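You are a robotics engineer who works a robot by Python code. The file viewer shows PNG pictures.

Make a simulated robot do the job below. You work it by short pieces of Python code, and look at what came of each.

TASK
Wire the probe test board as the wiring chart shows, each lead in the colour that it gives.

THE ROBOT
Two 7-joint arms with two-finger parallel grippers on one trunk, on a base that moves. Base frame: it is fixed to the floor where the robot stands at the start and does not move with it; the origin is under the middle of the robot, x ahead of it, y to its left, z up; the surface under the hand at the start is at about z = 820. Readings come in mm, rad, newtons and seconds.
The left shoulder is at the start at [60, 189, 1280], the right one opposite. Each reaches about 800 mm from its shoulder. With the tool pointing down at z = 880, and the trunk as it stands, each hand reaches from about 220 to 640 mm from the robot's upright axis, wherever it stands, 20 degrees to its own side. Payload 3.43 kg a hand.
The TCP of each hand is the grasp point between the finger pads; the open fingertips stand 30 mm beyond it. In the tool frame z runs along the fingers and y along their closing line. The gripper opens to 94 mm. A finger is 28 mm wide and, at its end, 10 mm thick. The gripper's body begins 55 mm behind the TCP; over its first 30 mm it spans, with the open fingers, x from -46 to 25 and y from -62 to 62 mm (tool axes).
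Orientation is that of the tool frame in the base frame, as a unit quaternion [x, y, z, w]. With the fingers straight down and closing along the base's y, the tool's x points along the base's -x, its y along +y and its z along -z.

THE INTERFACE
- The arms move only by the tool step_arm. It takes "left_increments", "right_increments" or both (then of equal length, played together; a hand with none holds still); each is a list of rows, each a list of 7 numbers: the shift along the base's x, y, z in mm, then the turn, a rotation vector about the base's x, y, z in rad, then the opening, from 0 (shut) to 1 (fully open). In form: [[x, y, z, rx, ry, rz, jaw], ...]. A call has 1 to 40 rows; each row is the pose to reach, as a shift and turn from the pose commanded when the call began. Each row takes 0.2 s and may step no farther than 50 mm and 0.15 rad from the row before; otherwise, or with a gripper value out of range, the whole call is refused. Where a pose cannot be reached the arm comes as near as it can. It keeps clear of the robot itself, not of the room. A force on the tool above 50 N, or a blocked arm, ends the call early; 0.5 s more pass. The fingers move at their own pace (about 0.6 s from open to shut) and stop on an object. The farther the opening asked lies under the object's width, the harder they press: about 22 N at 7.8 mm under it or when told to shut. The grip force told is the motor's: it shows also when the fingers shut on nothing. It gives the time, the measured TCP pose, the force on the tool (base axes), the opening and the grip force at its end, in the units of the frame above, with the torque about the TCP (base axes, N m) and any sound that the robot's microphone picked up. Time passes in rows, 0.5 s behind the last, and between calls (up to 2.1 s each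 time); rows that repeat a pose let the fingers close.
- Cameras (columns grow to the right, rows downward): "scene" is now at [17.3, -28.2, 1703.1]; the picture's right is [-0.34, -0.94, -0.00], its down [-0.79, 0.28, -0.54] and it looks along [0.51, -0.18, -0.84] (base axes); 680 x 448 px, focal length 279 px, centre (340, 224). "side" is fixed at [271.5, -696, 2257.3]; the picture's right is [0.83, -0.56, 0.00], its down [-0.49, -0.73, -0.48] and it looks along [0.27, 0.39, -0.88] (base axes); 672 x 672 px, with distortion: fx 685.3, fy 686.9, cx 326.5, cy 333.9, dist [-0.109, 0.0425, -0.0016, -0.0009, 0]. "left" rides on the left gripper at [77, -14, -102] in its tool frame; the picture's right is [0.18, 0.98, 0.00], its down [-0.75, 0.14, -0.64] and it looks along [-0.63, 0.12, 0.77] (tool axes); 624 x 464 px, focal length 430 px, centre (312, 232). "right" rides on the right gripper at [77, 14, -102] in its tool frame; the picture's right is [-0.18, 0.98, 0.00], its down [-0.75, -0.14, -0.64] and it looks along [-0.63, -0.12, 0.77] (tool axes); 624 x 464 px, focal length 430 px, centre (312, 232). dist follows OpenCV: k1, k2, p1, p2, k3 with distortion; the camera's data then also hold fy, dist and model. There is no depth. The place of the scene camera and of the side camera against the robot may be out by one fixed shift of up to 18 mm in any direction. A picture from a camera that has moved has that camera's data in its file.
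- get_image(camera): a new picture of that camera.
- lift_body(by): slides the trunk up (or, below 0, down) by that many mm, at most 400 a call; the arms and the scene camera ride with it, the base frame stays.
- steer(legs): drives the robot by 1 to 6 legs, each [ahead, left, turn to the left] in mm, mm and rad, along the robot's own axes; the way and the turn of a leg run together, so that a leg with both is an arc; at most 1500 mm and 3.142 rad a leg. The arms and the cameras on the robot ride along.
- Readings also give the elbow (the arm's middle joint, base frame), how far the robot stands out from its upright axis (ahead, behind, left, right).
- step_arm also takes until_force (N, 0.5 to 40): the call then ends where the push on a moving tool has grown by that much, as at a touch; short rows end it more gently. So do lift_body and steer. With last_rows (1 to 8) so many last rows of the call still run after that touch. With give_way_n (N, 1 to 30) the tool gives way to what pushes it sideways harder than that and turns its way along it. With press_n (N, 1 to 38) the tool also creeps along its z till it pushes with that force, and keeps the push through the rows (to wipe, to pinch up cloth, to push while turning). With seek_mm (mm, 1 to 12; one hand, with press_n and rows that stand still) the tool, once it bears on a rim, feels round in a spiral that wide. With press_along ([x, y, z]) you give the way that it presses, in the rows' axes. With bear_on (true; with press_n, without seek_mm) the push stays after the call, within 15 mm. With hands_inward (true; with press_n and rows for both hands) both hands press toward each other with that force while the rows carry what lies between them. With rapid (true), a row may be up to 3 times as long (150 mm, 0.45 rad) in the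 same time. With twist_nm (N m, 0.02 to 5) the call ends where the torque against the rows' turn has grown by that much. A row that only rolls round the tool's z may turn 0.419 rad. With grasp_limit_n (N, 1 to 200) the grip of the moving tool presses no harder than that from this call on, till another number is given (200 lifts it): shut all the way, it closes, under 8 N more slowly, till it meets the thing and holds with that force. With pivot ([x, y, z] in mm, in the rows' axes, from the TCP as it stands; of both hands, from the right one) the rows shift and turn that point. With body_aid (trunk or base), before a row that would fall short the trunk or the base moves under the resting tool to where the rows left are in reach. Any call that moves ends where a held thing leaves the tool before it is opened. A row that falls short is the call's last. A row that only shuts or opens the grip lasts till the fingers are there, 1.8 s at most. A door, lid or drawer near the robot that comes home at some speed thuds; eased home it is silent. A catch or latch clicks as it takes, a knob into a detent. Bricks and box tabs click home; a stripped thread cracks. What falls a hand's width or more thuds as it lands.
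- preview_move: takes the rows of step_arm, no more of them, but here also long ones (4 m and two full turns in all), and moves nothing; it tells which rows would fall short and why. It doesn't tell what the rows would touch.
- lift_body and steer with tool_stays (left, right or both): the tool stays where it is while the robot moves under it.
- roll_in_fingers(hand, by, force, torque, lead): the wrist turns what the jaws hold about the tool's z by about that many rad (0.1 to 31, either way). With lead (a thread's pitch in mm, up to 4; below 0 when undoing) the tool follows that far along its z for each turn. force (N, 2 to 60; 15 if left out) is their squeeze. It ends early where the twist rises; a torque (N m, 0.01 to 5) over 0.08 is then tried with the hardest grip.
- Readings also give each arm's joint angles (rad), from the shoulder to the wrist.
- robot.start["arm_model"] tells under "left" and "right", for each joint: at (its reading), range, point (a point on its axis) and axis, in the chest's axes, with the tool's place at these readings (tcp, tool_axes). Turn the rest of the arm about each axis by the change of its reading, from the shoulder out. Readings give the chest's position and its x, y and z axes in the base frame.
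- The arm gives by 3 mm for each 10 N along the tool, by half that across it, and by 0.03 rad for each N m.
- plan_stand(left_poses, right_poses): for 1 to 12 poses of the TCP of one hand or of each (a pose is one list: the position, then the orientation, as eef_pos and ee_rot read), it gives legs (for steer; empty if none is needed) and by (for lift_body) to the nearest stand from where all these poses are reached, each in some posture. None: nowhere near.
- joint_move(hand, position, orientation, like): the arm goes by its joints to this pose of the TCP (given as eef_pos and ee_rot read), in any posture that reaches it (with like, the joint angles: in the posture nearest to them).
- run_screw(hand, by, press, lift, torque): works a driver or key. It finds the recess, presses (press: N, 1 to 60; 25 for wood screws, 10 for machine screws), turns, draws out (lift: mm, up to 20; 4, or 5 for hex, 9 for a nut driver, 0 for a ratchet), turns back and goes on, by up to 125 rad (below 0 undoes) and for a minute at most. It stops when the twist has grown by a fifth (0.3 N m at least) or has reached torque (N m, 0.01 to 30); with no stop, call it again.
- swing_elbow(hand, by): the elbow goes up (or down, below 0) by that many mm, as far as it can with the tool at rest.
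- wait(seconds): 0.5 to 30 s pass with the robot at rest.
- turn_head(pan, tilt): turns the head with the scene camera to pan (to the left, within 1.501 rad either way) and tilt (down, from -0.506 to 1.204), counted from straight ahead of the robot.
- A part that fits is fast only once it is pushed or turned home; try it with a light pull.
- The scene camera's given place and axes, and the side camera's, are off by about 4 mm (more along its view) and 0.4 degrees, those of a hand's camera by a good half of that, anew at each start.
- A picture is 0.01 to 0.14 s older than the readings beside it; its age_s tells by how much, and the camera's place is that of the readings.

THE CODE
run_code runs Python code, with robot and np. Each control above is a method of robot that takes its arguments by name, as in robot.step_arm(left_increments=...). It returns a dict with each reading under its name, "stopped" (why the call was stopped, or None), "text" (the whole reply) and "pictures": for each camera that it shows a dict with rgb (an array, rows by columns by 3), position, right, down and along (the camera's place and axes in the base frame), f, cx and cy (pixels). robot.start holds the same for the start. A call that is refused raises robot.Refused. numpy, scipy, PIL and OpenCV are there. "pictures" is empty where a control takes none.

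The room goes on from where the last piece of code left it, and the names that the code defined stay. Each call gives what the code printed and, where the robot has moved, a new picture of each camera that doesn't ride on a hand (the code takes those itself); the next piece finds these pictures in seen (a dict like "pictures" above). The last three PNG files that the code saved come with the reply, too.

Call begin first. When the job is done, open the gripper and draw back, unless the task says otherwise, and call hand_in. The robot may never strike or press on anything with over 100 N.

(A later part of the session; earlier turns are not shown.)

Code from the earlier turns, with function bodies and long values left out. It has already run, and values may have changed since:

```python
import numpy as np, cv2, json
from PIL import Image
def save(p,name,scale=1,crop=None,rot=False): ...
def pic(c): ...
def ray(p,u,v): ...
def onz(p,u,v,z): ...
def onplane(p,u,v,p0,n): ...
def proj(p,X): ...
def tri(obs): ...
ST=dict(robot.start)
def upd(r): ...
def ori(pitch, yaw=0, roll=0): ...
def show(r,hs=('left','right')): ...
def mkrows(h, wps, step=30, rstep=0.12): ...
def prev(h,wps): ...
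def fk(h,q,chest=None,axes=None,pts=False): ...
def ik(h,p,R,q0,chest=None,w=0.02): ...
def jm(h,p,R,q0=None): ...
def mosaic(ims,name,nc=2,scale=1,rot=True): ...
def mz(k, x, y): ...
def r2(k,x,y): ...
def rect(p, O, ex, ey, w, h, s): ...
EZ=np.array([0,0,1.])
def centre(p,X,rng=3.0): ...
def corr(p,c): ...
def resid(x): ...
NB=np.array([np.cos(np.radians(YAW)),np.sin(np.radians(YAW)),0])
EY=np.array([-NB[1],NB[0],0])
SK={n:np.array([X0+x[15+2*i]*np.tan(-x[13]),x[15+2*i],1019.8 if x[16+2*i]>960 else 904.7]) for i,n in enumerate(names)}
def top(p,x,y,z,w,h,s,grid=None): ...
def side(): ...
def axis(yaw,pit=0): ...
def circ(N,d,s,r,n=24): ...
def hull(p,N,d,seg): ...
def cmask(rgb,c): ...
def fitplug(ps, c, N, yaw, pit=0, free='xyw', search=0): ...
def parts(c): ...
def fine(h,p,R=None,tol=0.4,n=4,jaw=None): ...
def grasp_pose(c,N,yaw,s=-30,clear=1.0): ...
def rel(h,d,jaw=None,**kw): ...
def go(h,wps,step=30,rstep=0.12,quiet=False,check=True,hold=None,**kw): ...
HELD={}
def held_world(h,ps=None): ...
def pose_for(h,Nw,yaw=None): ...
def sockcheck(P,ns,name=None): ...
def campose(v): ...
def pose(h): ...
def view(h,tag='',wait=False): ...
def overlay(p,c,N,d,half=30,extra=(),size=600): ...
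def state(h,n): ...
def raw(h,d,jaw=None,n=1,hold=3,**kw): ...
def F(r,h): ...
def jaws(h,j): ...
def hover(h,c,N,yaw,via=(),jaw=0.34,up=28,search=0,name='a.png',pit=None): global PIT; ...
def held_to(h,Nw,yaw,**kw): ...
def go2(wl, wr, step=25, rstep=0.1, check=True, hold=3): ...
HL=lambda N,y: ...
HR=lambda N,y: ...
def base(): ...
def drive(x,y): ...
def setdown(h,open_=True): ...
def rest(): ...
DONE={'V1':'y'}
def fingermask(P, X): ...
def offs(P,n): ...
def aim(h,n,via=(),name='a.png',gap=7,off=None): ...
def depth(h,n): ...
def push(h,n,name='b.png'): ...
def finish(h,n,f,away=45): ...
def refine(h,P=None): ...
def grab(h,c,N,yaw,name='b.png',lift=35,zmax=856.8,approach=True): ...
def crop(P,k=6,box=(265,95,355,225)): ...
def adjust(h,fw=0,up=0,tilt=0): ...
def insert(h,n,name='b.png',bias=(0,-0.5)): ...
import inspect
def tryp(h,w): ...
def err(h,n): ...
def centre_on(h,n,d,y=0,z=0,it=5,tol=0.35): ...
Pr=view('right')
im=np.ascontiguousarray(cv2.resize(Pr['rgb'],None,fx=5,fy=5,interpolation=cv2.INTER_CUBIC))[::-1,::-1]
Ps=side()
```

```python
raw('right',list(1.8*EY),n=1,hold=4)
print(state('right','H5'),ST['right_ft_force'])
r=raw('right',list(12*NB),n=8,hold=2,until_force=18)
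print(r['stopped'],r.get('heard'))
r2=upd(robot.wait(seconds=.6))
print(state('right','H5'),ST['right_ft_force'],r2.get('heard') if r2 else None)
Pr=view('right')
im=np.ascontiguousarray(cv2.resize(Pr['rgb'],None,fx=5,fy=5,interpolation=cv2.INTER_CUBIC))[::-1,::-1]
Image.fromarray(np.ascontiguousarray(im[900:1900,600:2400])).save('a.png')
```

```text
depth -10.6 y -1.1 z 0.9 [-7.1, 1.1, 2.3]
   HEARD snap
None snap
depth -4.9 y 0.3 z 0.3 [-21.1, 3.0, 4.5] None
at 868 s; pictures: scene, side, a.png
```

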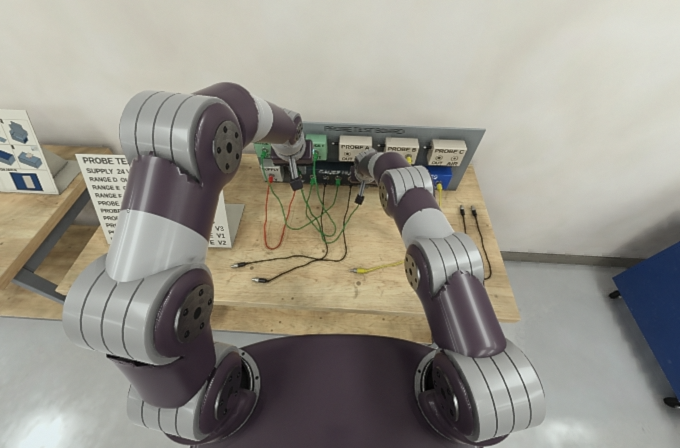

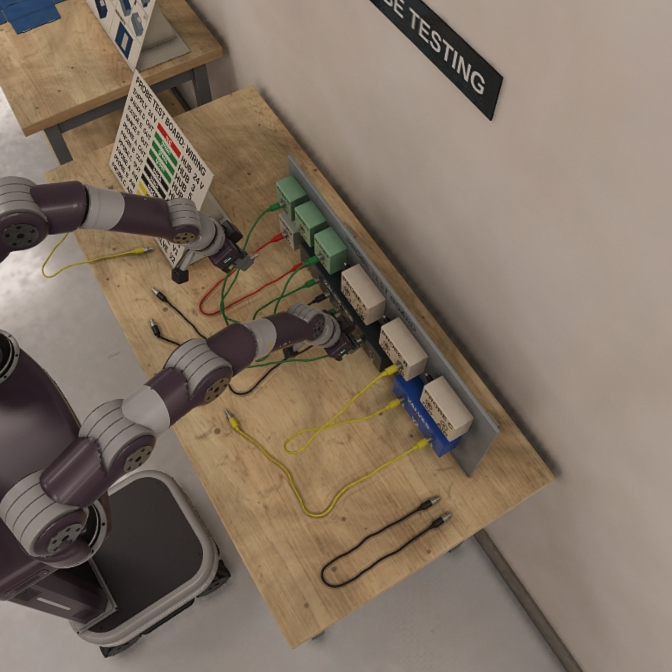

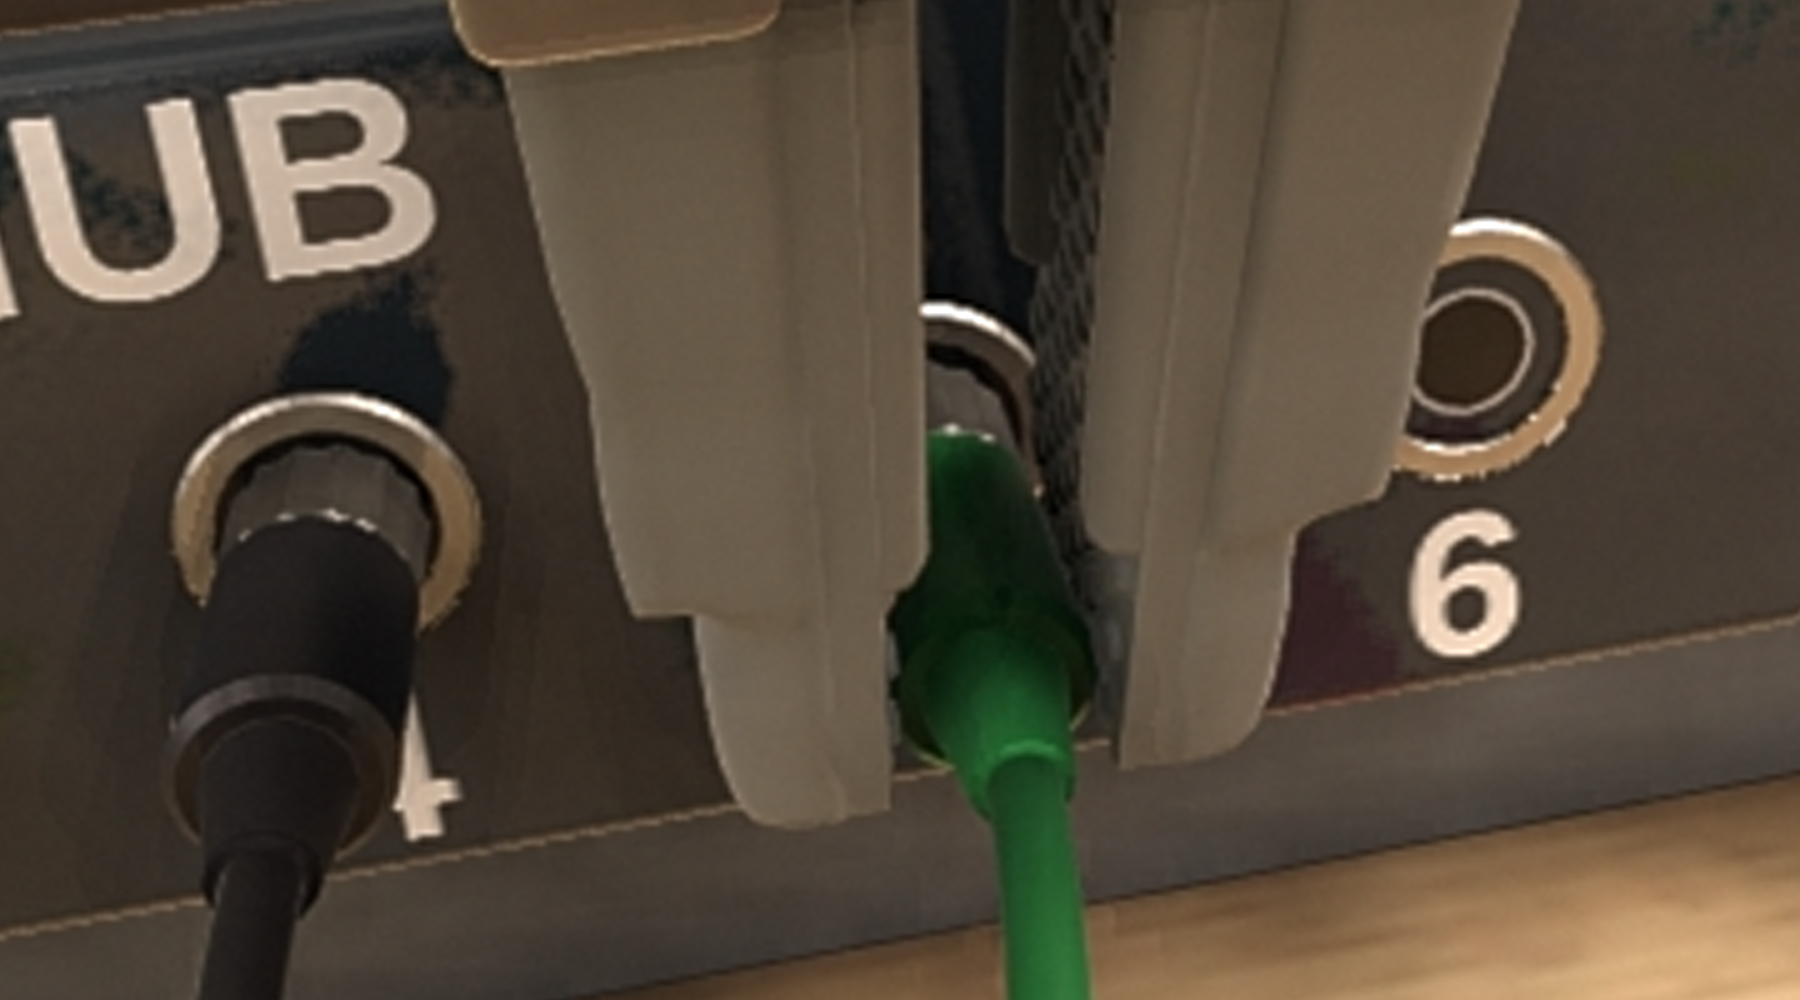

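```python
finish('right','H5',F(upd(robot.wait(seconds=.5)),'right'))
print(DONE)
Pr=view('right'); save(Pr,'a.png',2,rot=True)
```

```text
pull 3.9 N depth -5.2 -> -5.2
{'V1': 'y', 'H4': 'k', 'H2': 'k', 'H1': 'g', 'F': 'g', 'S': 'r', 'H24': 'r', 'H3': 'g', 'D': 'g', 'Ba': 'y', 'V3': 'y', 'H5': 'g'}
at 874 s; pictures: scene, side, a.png
```

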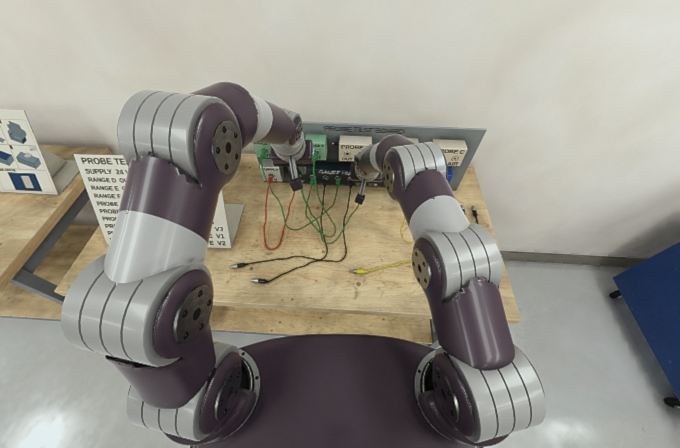

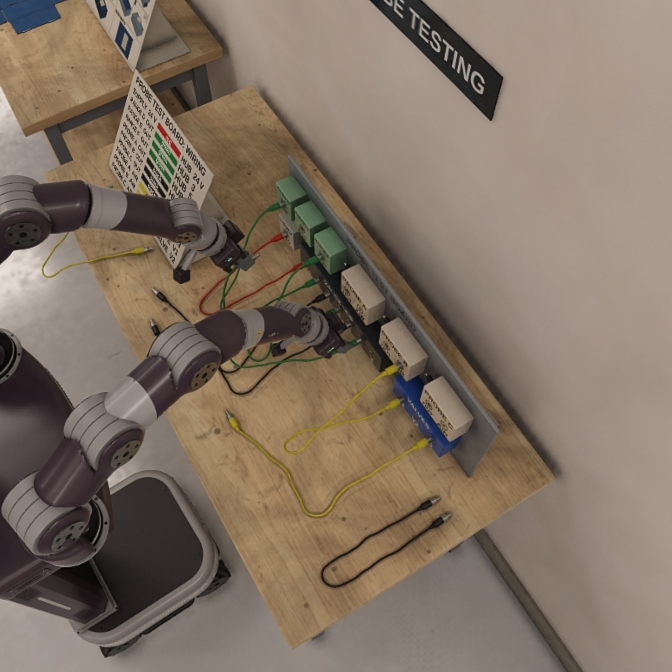

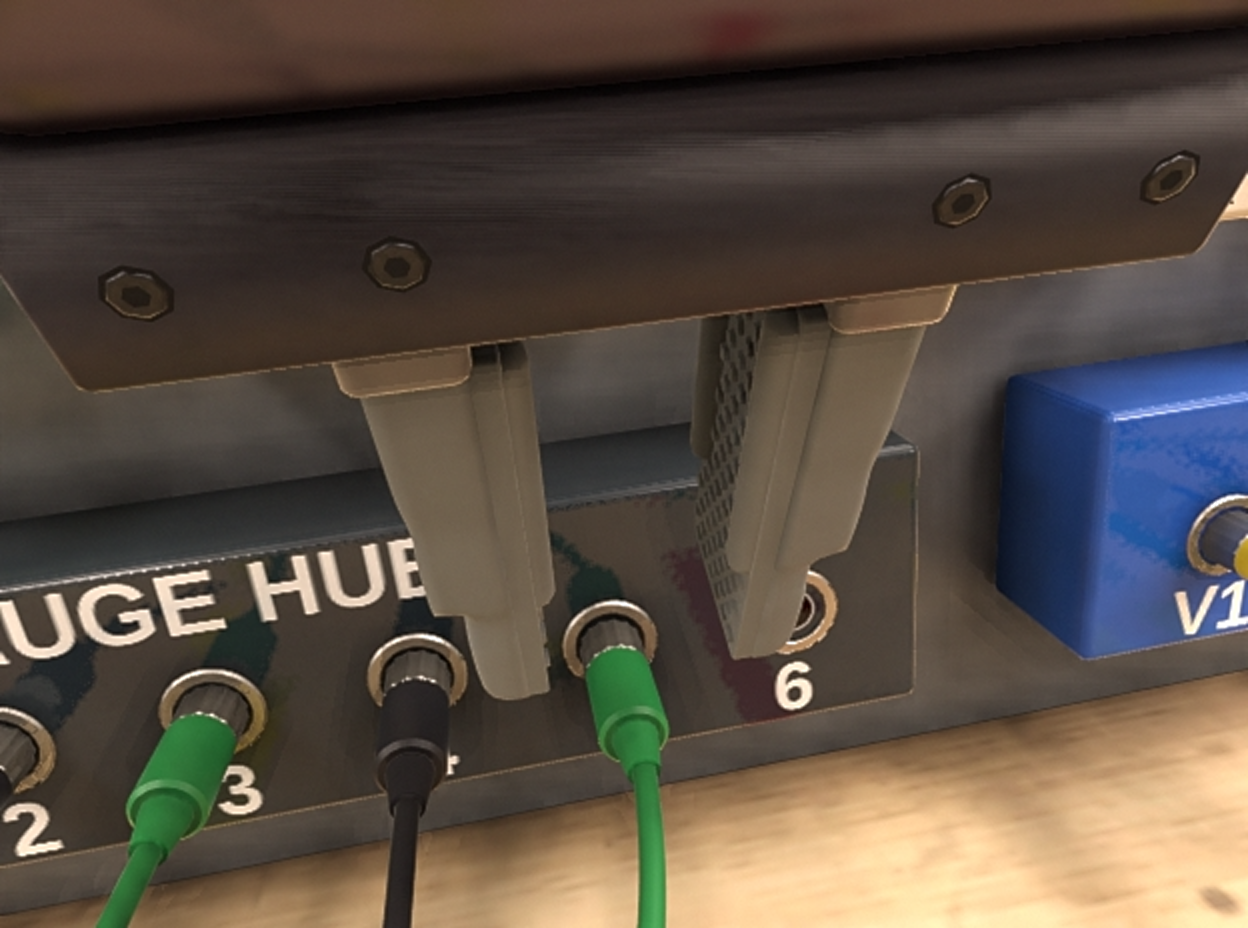

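```python
p,R=pose('right')
go('right',[(p+np.array([-30,0,50]),R,0.32),(np.array([580,-190,1100.]),ori(25,0),0.3),(np.array([560,-230,1140.]),ori(24,0),0.3)],quiet=True)
aim('left','E',via=[HL([640,90,1090],-3.2),HL([690,102,1040],-3.2)],name='a.png')
Ps=side(); save(Ps,'b.png',3,crop=(170,170,450,450))
```

```text
aim E {} err -2.6 -0.6 depth -17.1
 aim E {} err 0.1 -0.2 depth -16.1
at 881 s; pictures: scene, side, a.png, b.png
```

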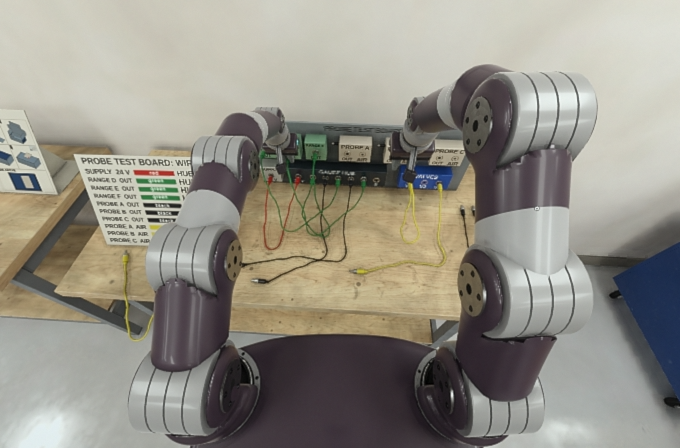

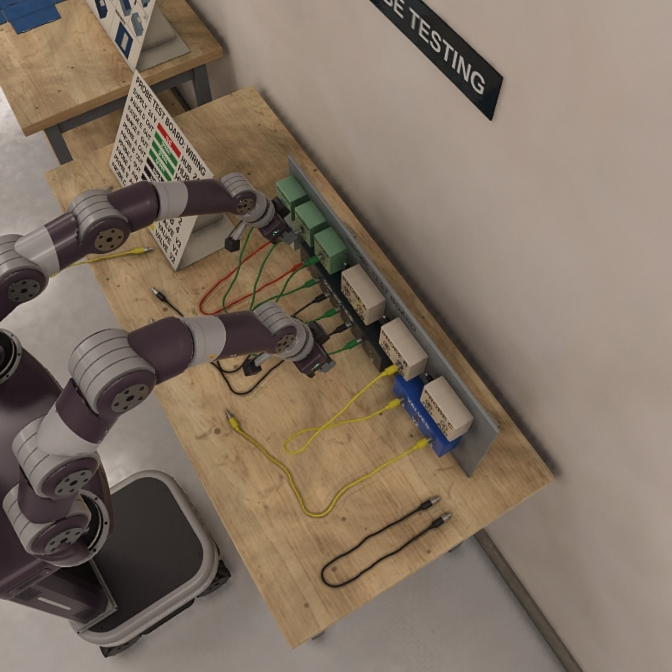

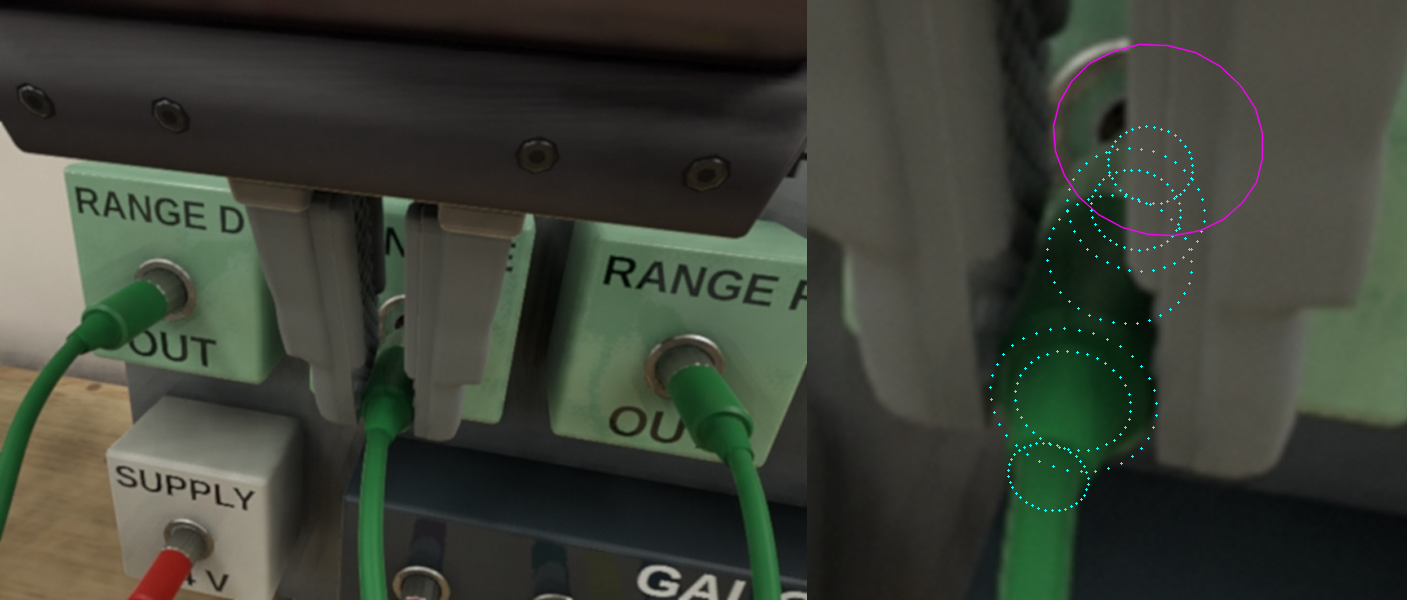

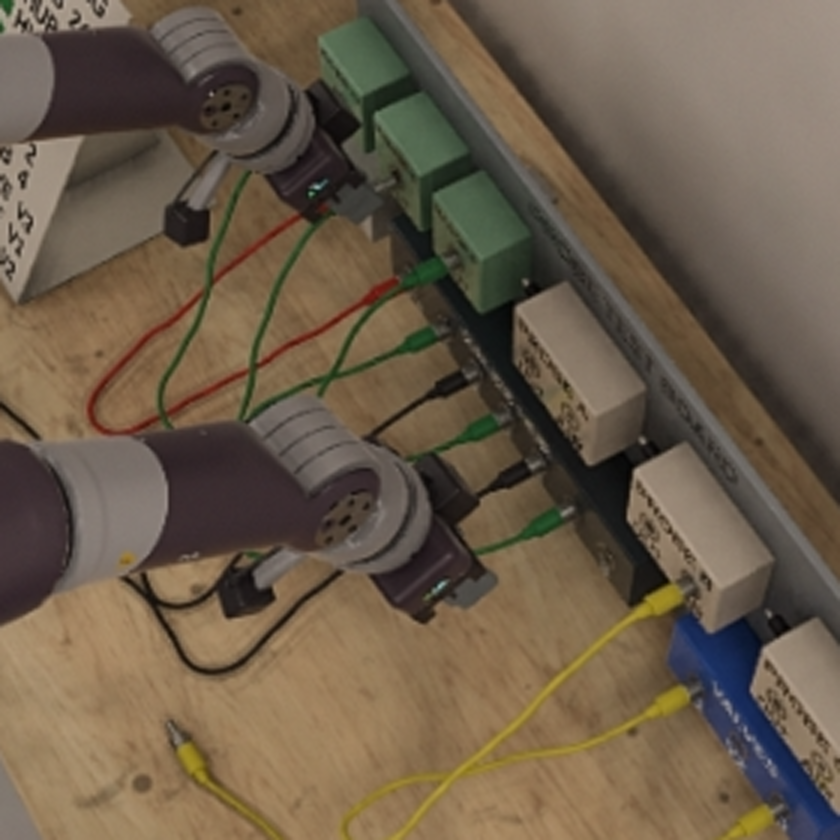

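```python
insert('left','E',name='a.png',bias=(0.6,0.2))
print(DONE)
```

```text
seat shift -0.2
 stage1 depth -8.3 y 0.4 z 0.3 stopped [-1.4, 2.5, 0.6]
 stage1 depth -8.2 y 1.5 z 0.3 stopped [-2.9, 0.6, 3.6]
 stage1 depth -7.5 y 0.9 z 0.6 stopped [-1.9, 1.0, -2.8]
   HEARD snap
 stage2 depth -1.2 y 1.0 z 1.2 [-8.99  1.74  0.83] snap True
 pull 4.6 N depth -1.9 -> -1.8
{'V1': 'y', 'H4': 'k', 'H2': 'k', 'H1': 'g', 'F': 'g', 'S': 'r', 'H24': 'r', 'H3': 'g', 'D': 'g', 'Ba': 'y', 'V3': 'y', 'H5': 'g', 'E': 'g'}
at 902 s; pictures: scene, side, a.png
```

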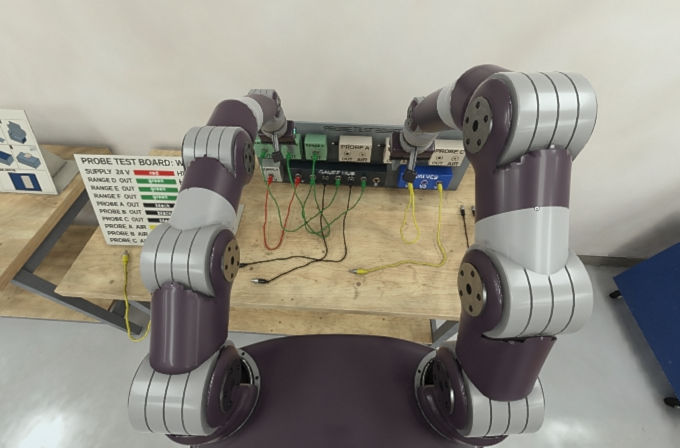

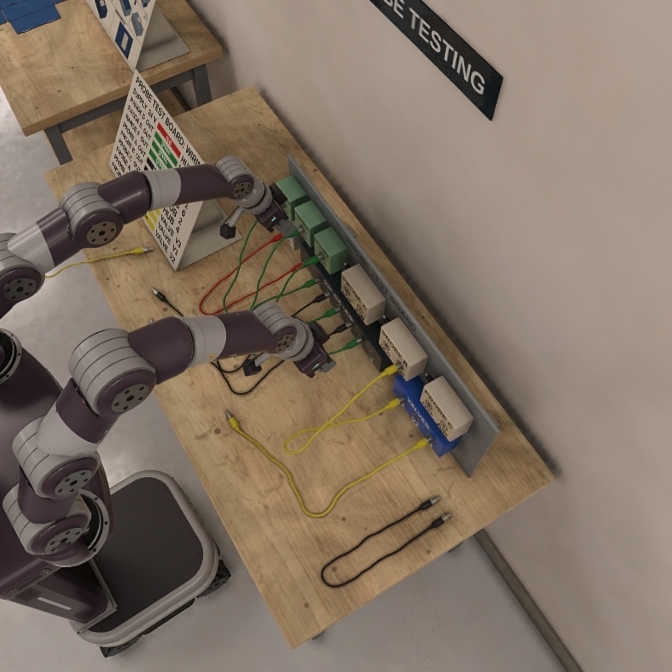

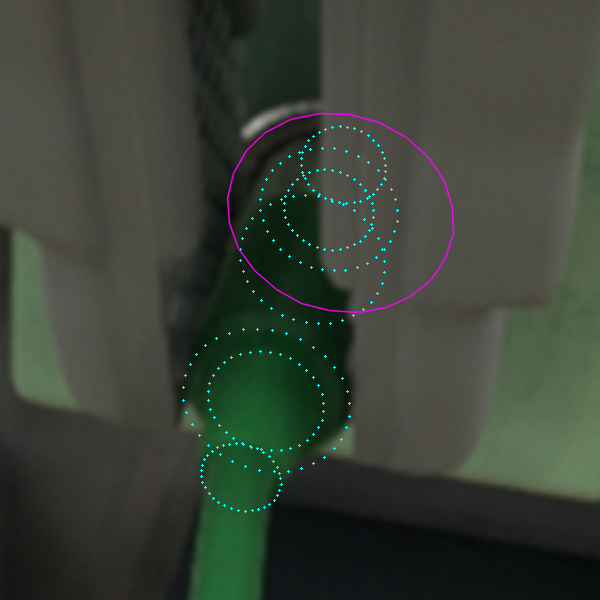

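```python
p,R=pose('left'); print(p)
go('left',[(p+np.array([-40,0,40]),R,0.32),(np.array([590,50,1160.]),ori(24,0),0.3)],quiet=True)
Pl=view('left'); save(Pl,'b.png',1.5,rot=True)
drive(-20,-460)
go('right',[(np.array([590,-740,1080.]),ori(25,0),0.3)],quiet=True)
N,yw=hover('left','k',(659,-514),-8,via=[(np.array([590,-490,1100.]),ori(25,-5),0.28)],jaw=0.28,up=32,search=8)
```

```text
[ 687.735  105.168 1085.153]
base [-19.4, -456.6, -0.005] None 
left plug [ 655.2 -517.2  829.1] yaw -8.3 score 259 [-0.442, 1.283, 0.335, 0.677, -0.353, 0.415, 0.602]
at 912 s; pictures: scene, side, b.png, a.png
```

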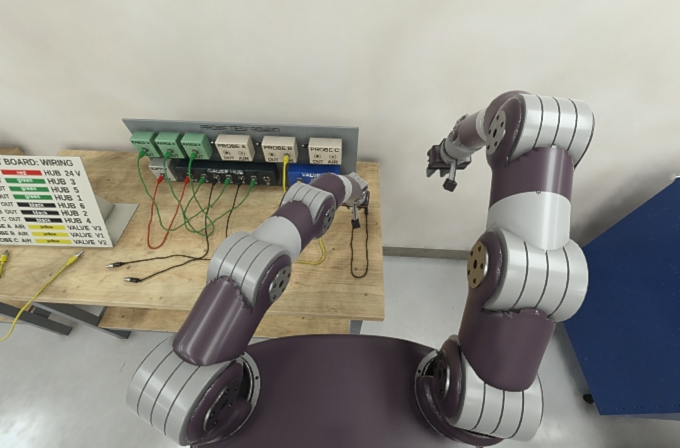

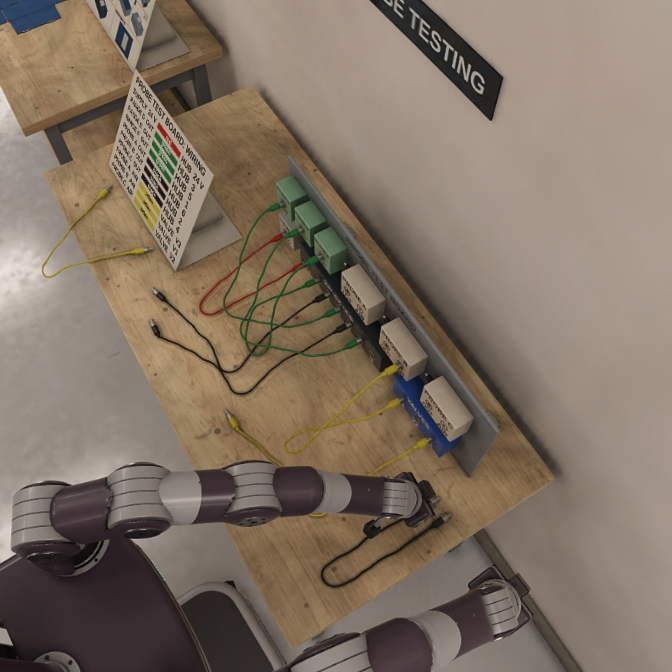

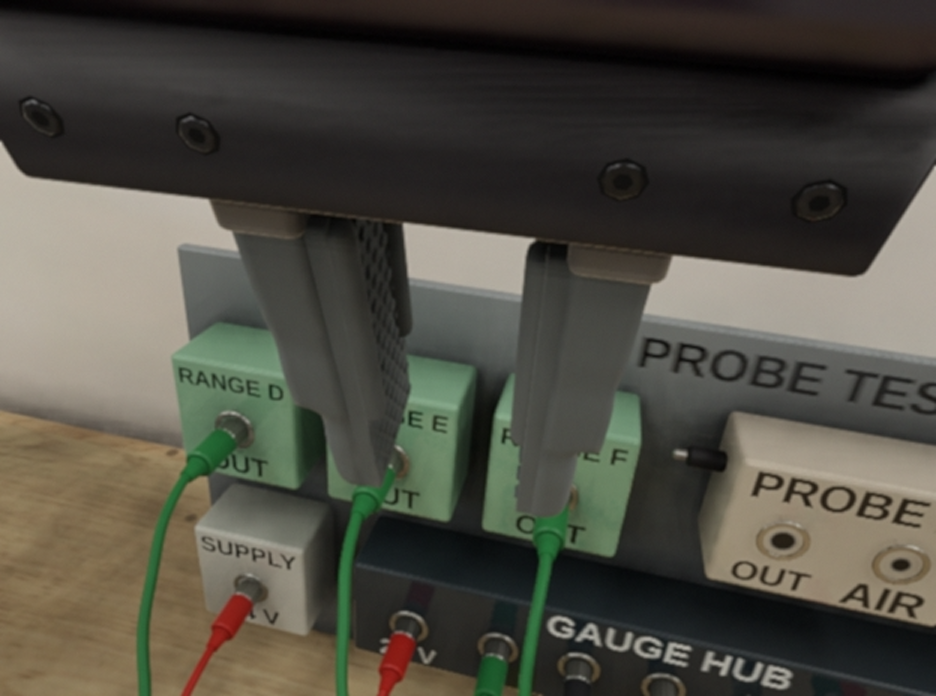

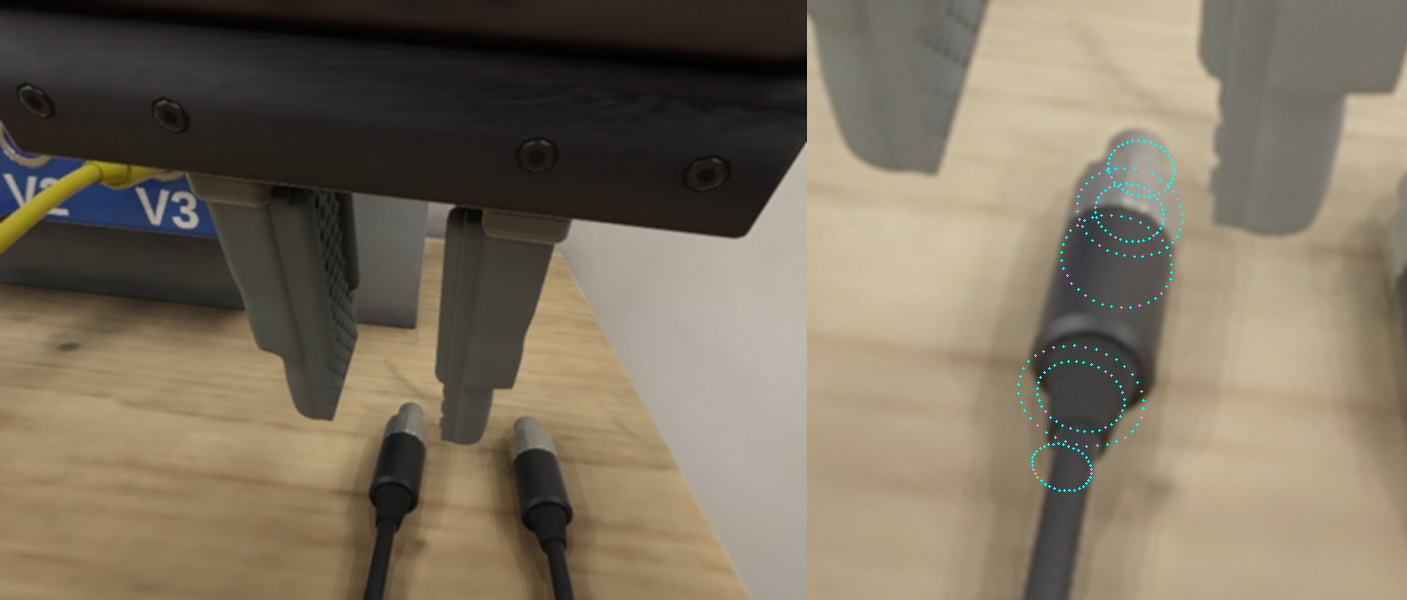

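```python
Pl=view('left')
ims=[]
cands=[(N+np.array([2.5,0.3,0]),-4),(N+np.array([3.5,0.3,0]),-3)]
for N2,y2 in cands: ims.append(overlay(Pl,'k',N2,axis(y2),half=36))
Image.fromarray(np.hstack(ims)).save('a.png')
```

```text
at 912 s; pictures: a.png
```

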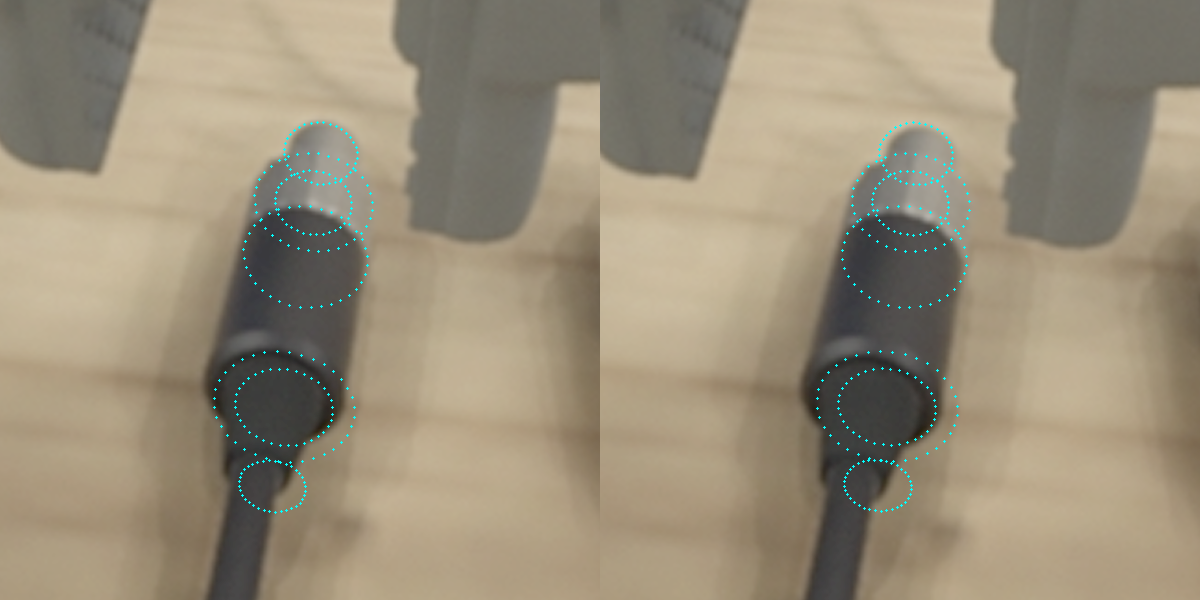

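```python
grab('left','k',N+np.array([2.5,0.5,0]),-6,name='a.png',lift=35)
```

```text
touch z 852.9 stopped [-0.2, 0.1, 0.4]
width 13.2 fw 29.0 down 24.1
 seat shift 1.2
at 920 s; pictures: scene, side, a.png
```

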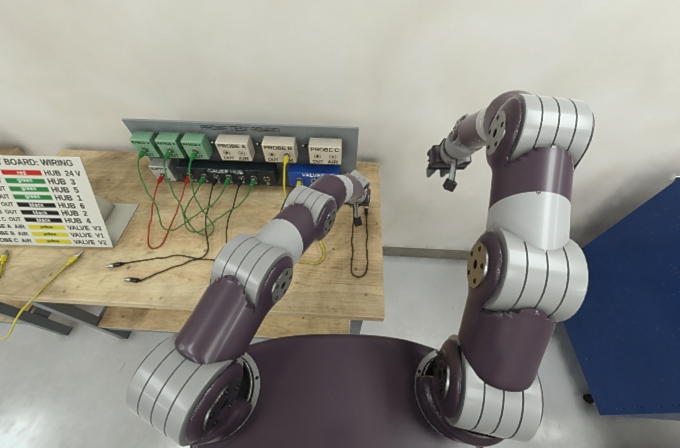

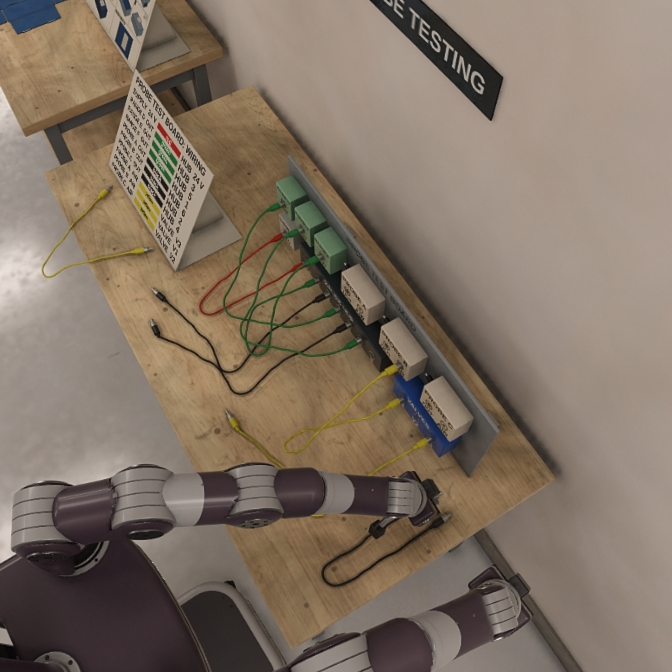

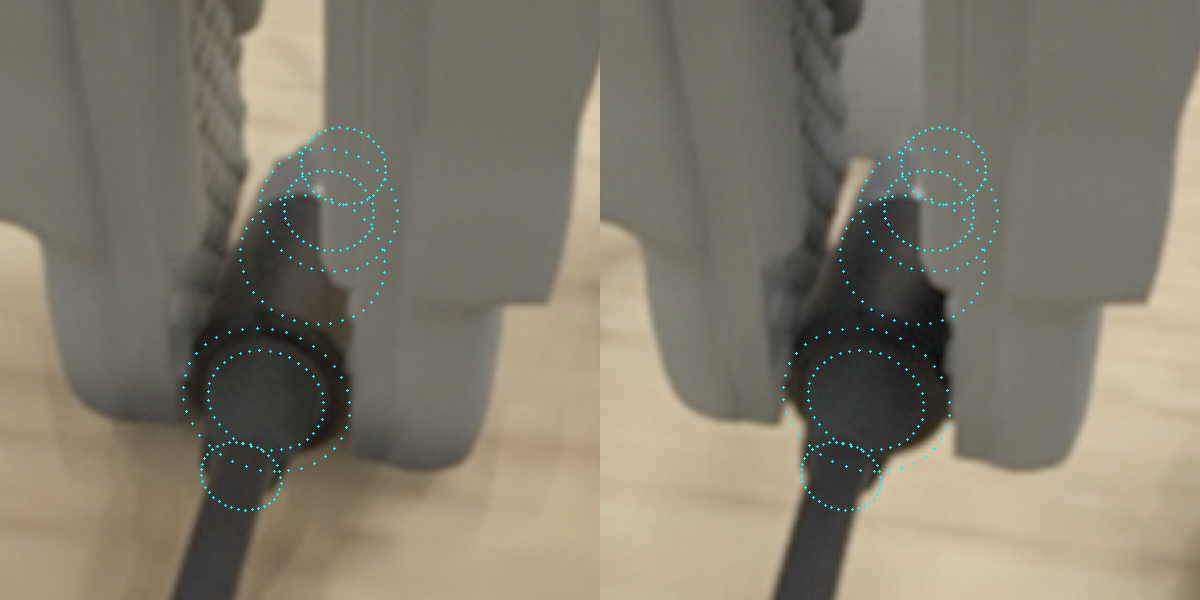

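```python
go('left',[HL([635,-500,915],0),HL([585,-400,965],8)],step=20,quiet=True)
Ps=side()
res=fitplug([Ps],'k',np.array([657,-559,829.1]),5,search=10); print(res)
N,yw=hover('right','k',res[0][:2],res[1],via=[(np.array([615,-600,980.]),ori(27,0),0.28)],jaw=0.28,up=32,search=8)
```

```text
(array([ 657.071, -547.149,  829.1  ]), np.float64(-14.213622634776982), 0, np.float64(239.50067775657462))
right plug [ 657.6 -526.7  829.1] yaw 4.1 score 273 [-0.267, 1.138, 0.415, 0.887, -0.684, 0.361, 1.11]
at 926 s; pictures: scene, side, a.png
```

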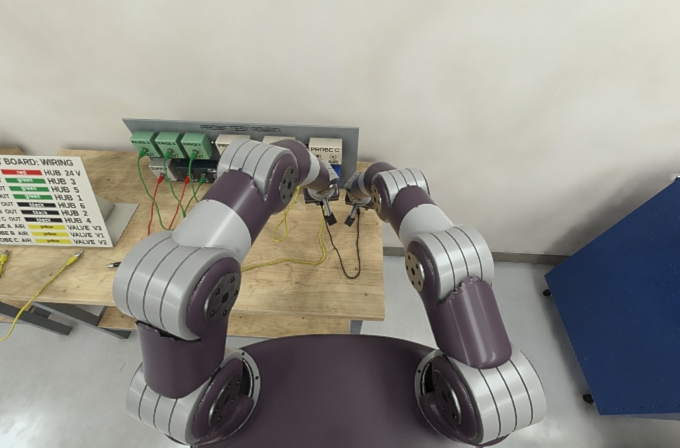

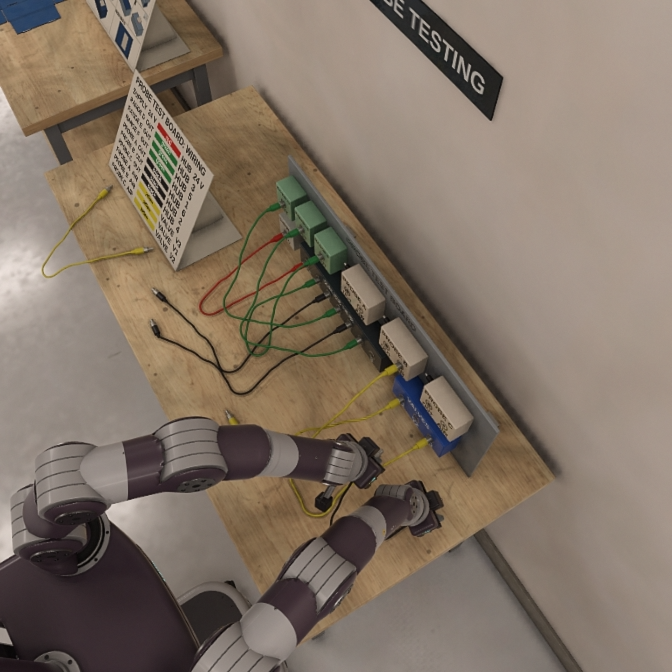

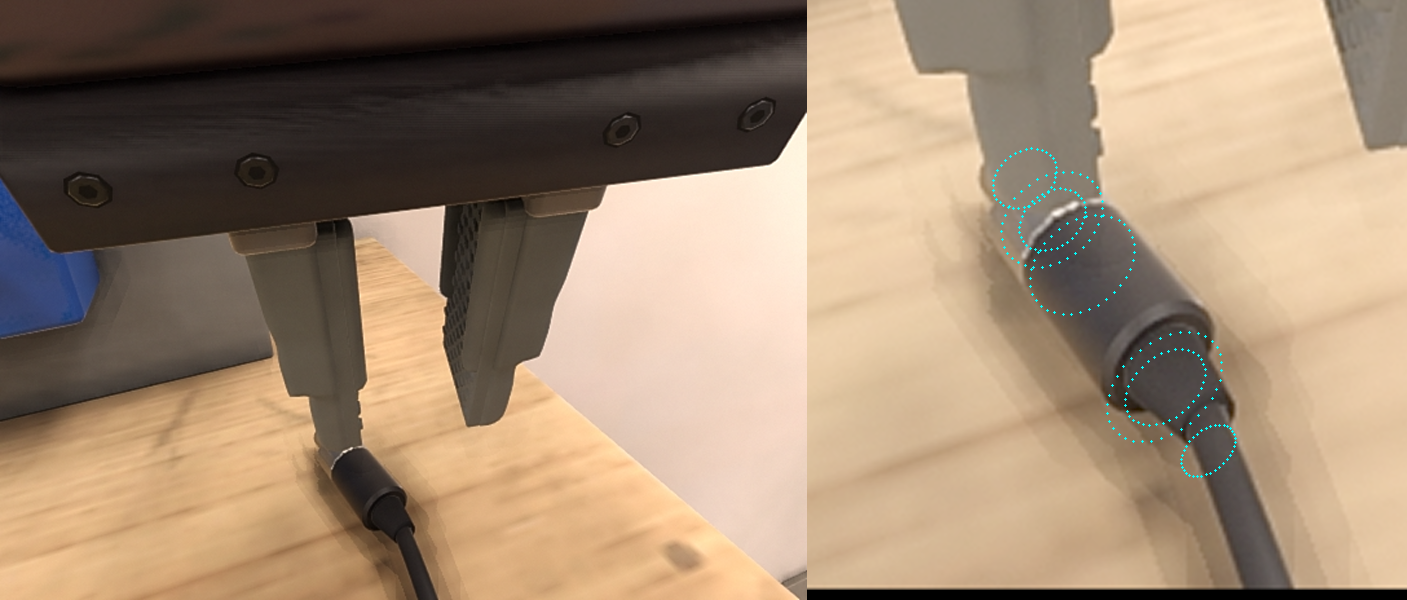

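```python
upd(robot.wait(seconds=1.5))
Pr=view('right')
res=fitplug([Pr],'k',N,yw,search=4); print(res)
N,yw=hover('right','k',res[0][:2]+np.array([2,0]),res[1],jaw=0.28,up=32,search=6)
```

```text
(array([ 646.183, -526.832,  829.1  ]), np.float64(1.7411813226059745), 0, np.float64(291.4882978578748))
right plug [ 660.5 -525.3  829.1] yaw 7.1 score 202 [-0.243, 1.107, 0.372, 1.056, -0.604, 0.171, 0.791]
at 928 s; pictures: scene, side, a.png
```

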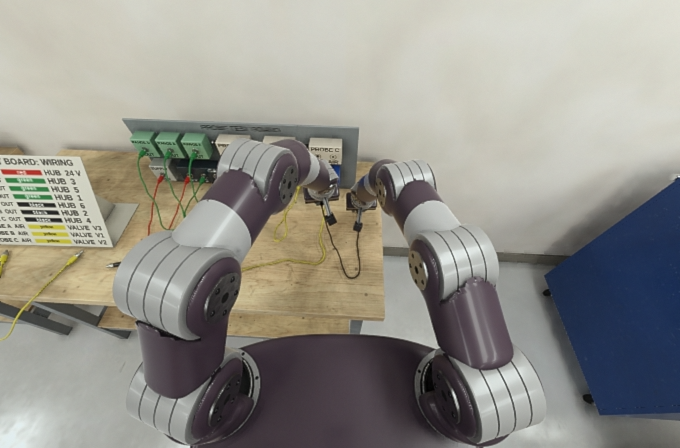

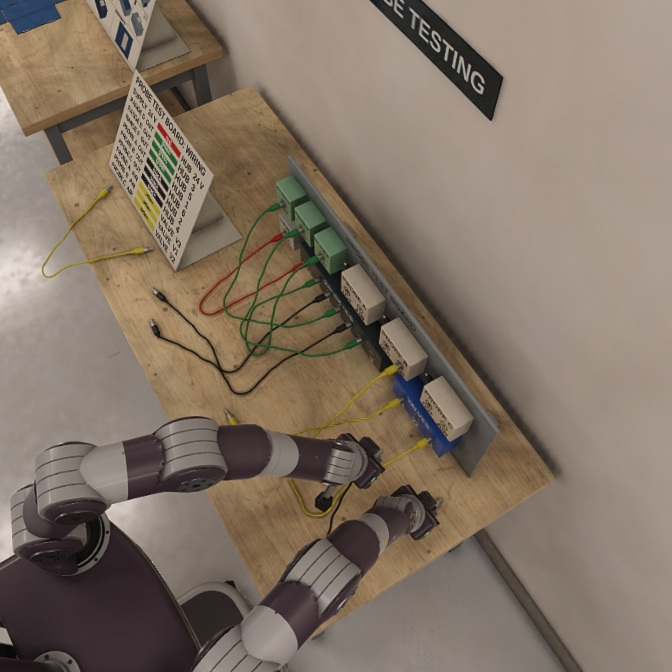

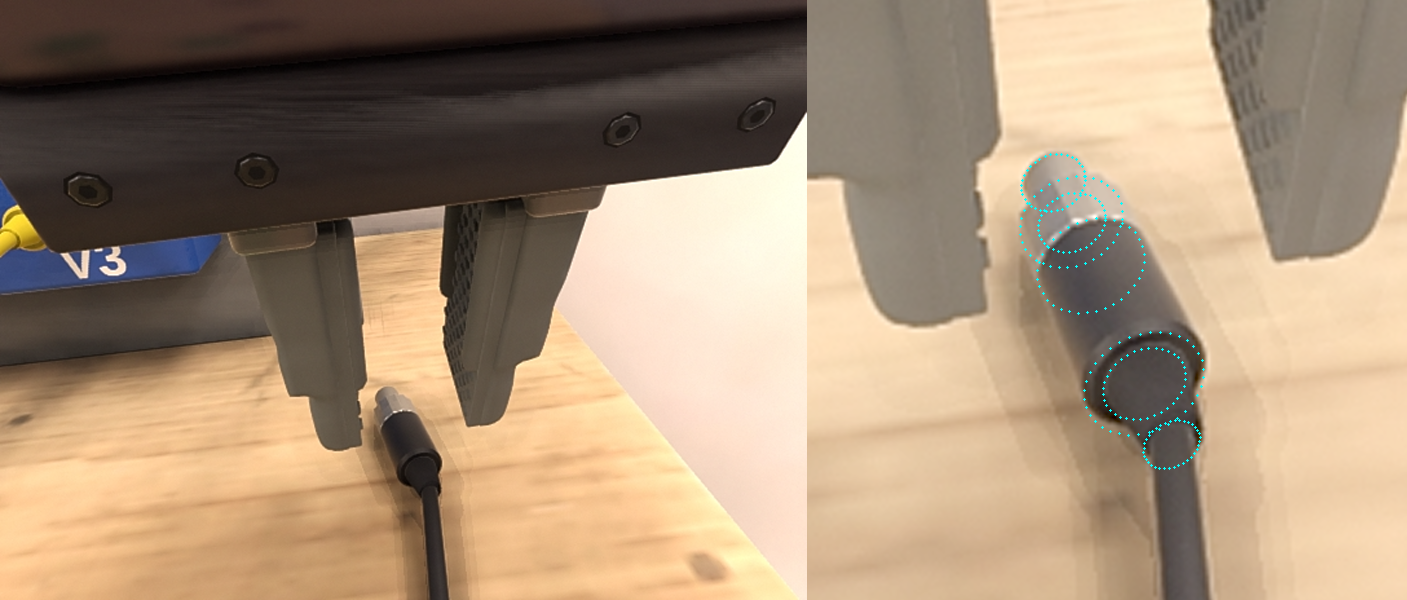

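```python
grab('right','k',N,yw,name='a.png',lift=35)
print(HELD)
```

```text
touch z 853.3 stopped [0.2, -0.5, 0.2]
width 13.3 fw 29.0 down 24.7
 seat shift -0.2
{'right': {'c': 'k', 'N': array([-14.414,   0.   ,  35.23 ]), 'd': array([-0.892,  0.   ,  0.453])}, 'left': {'c': 'k', 'N': array([-15.86 ,   0.   ,  35.371]), 'd': array([-0.891,  0.   ,  0.454])}}
at 936 s; pictures: scene, side, a.png
```

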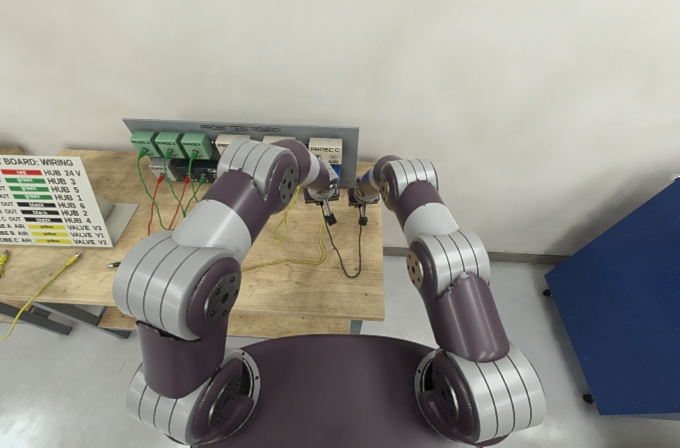

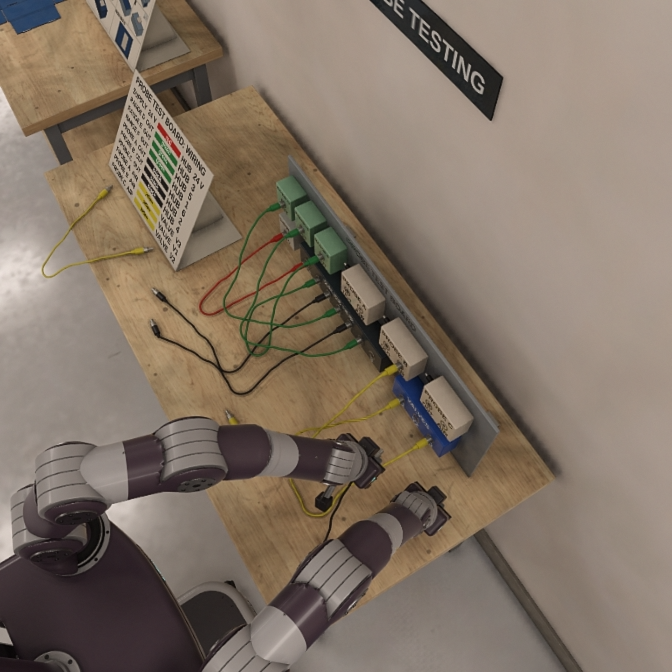

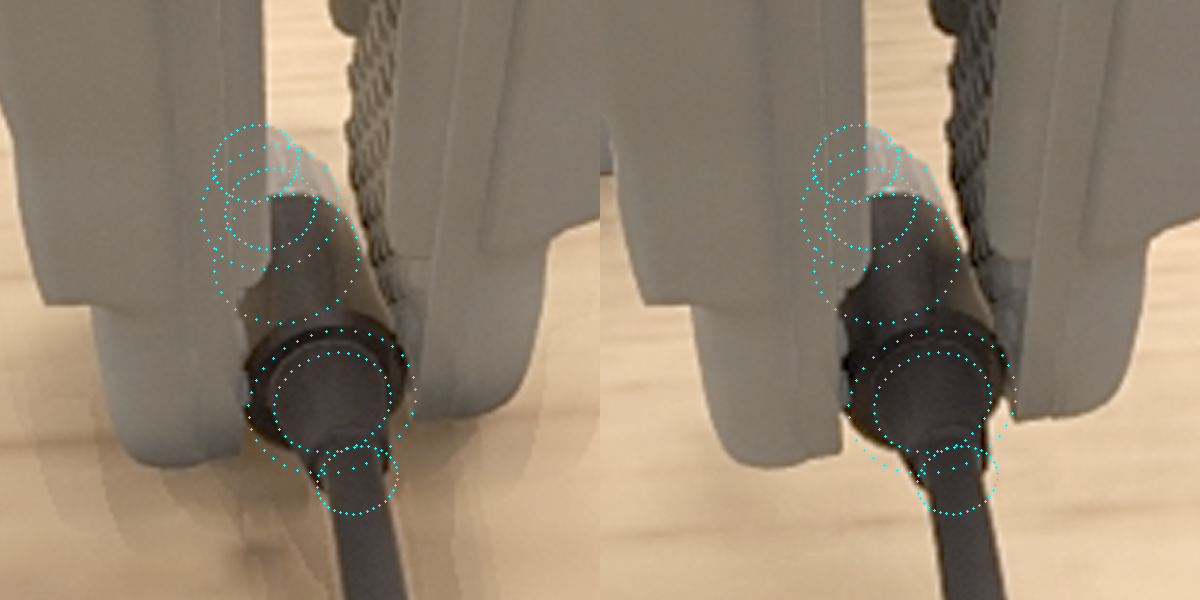

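```python
adjust('right',tilt=-2.5)
go2([HL([580,-385,1050],6),HL([570,-355,1140],3)],[HR([610,-545,990],3),HR([570,-550,1140],-3)],step=22)
drive(-15,-110)
print(held_world('left')[0],held_world('right')[0])
go('left',[HL([590,-5,1110],0)],quiet=True)
aim('right','H6',via=[HR([610,-195,1060],-3.2),HR([660,-195,950],-3.2)],name='a.png')
Ps=side(); save(Ps,'b.png',3,crop=(170,200,450,480))
```

```text
t 939.5 stopped None
  left [539.1, -358.4, 1164.6] pitch 27.0 roll 0.1 yaw 2.9 F [0.0, -0.3, -0.5] T [-0.02, -0.01, 0.02] w 13.1 g 22.0
  right [539.3, -549.1, 1161.7] pitch 29.7 roll 0.3 yaw -2.9 F [-0.1, -0.5, -0.5] T [0.0, 0.0, 0.0] w 13.3 g 22.2
   [-0.229, 0.227, 0.52, 1.41, -0.25, 0.543, 0.466] [-0.255, 0.353, 0.255, 1.628, -0.363, 0.428, 0.6] 
base [-19.4, -106.3, -0.001] None 
[ 570.946   -3.791 1141.021] [ 571.613 -198.468 1139.502]
 aim H6 {} err 0.4 1.4 depth -16.2
 aim H6 {} err -0.2 -0.7 depth -15.0
at 948 s; pictures: scene, side, a.png, b.png
```

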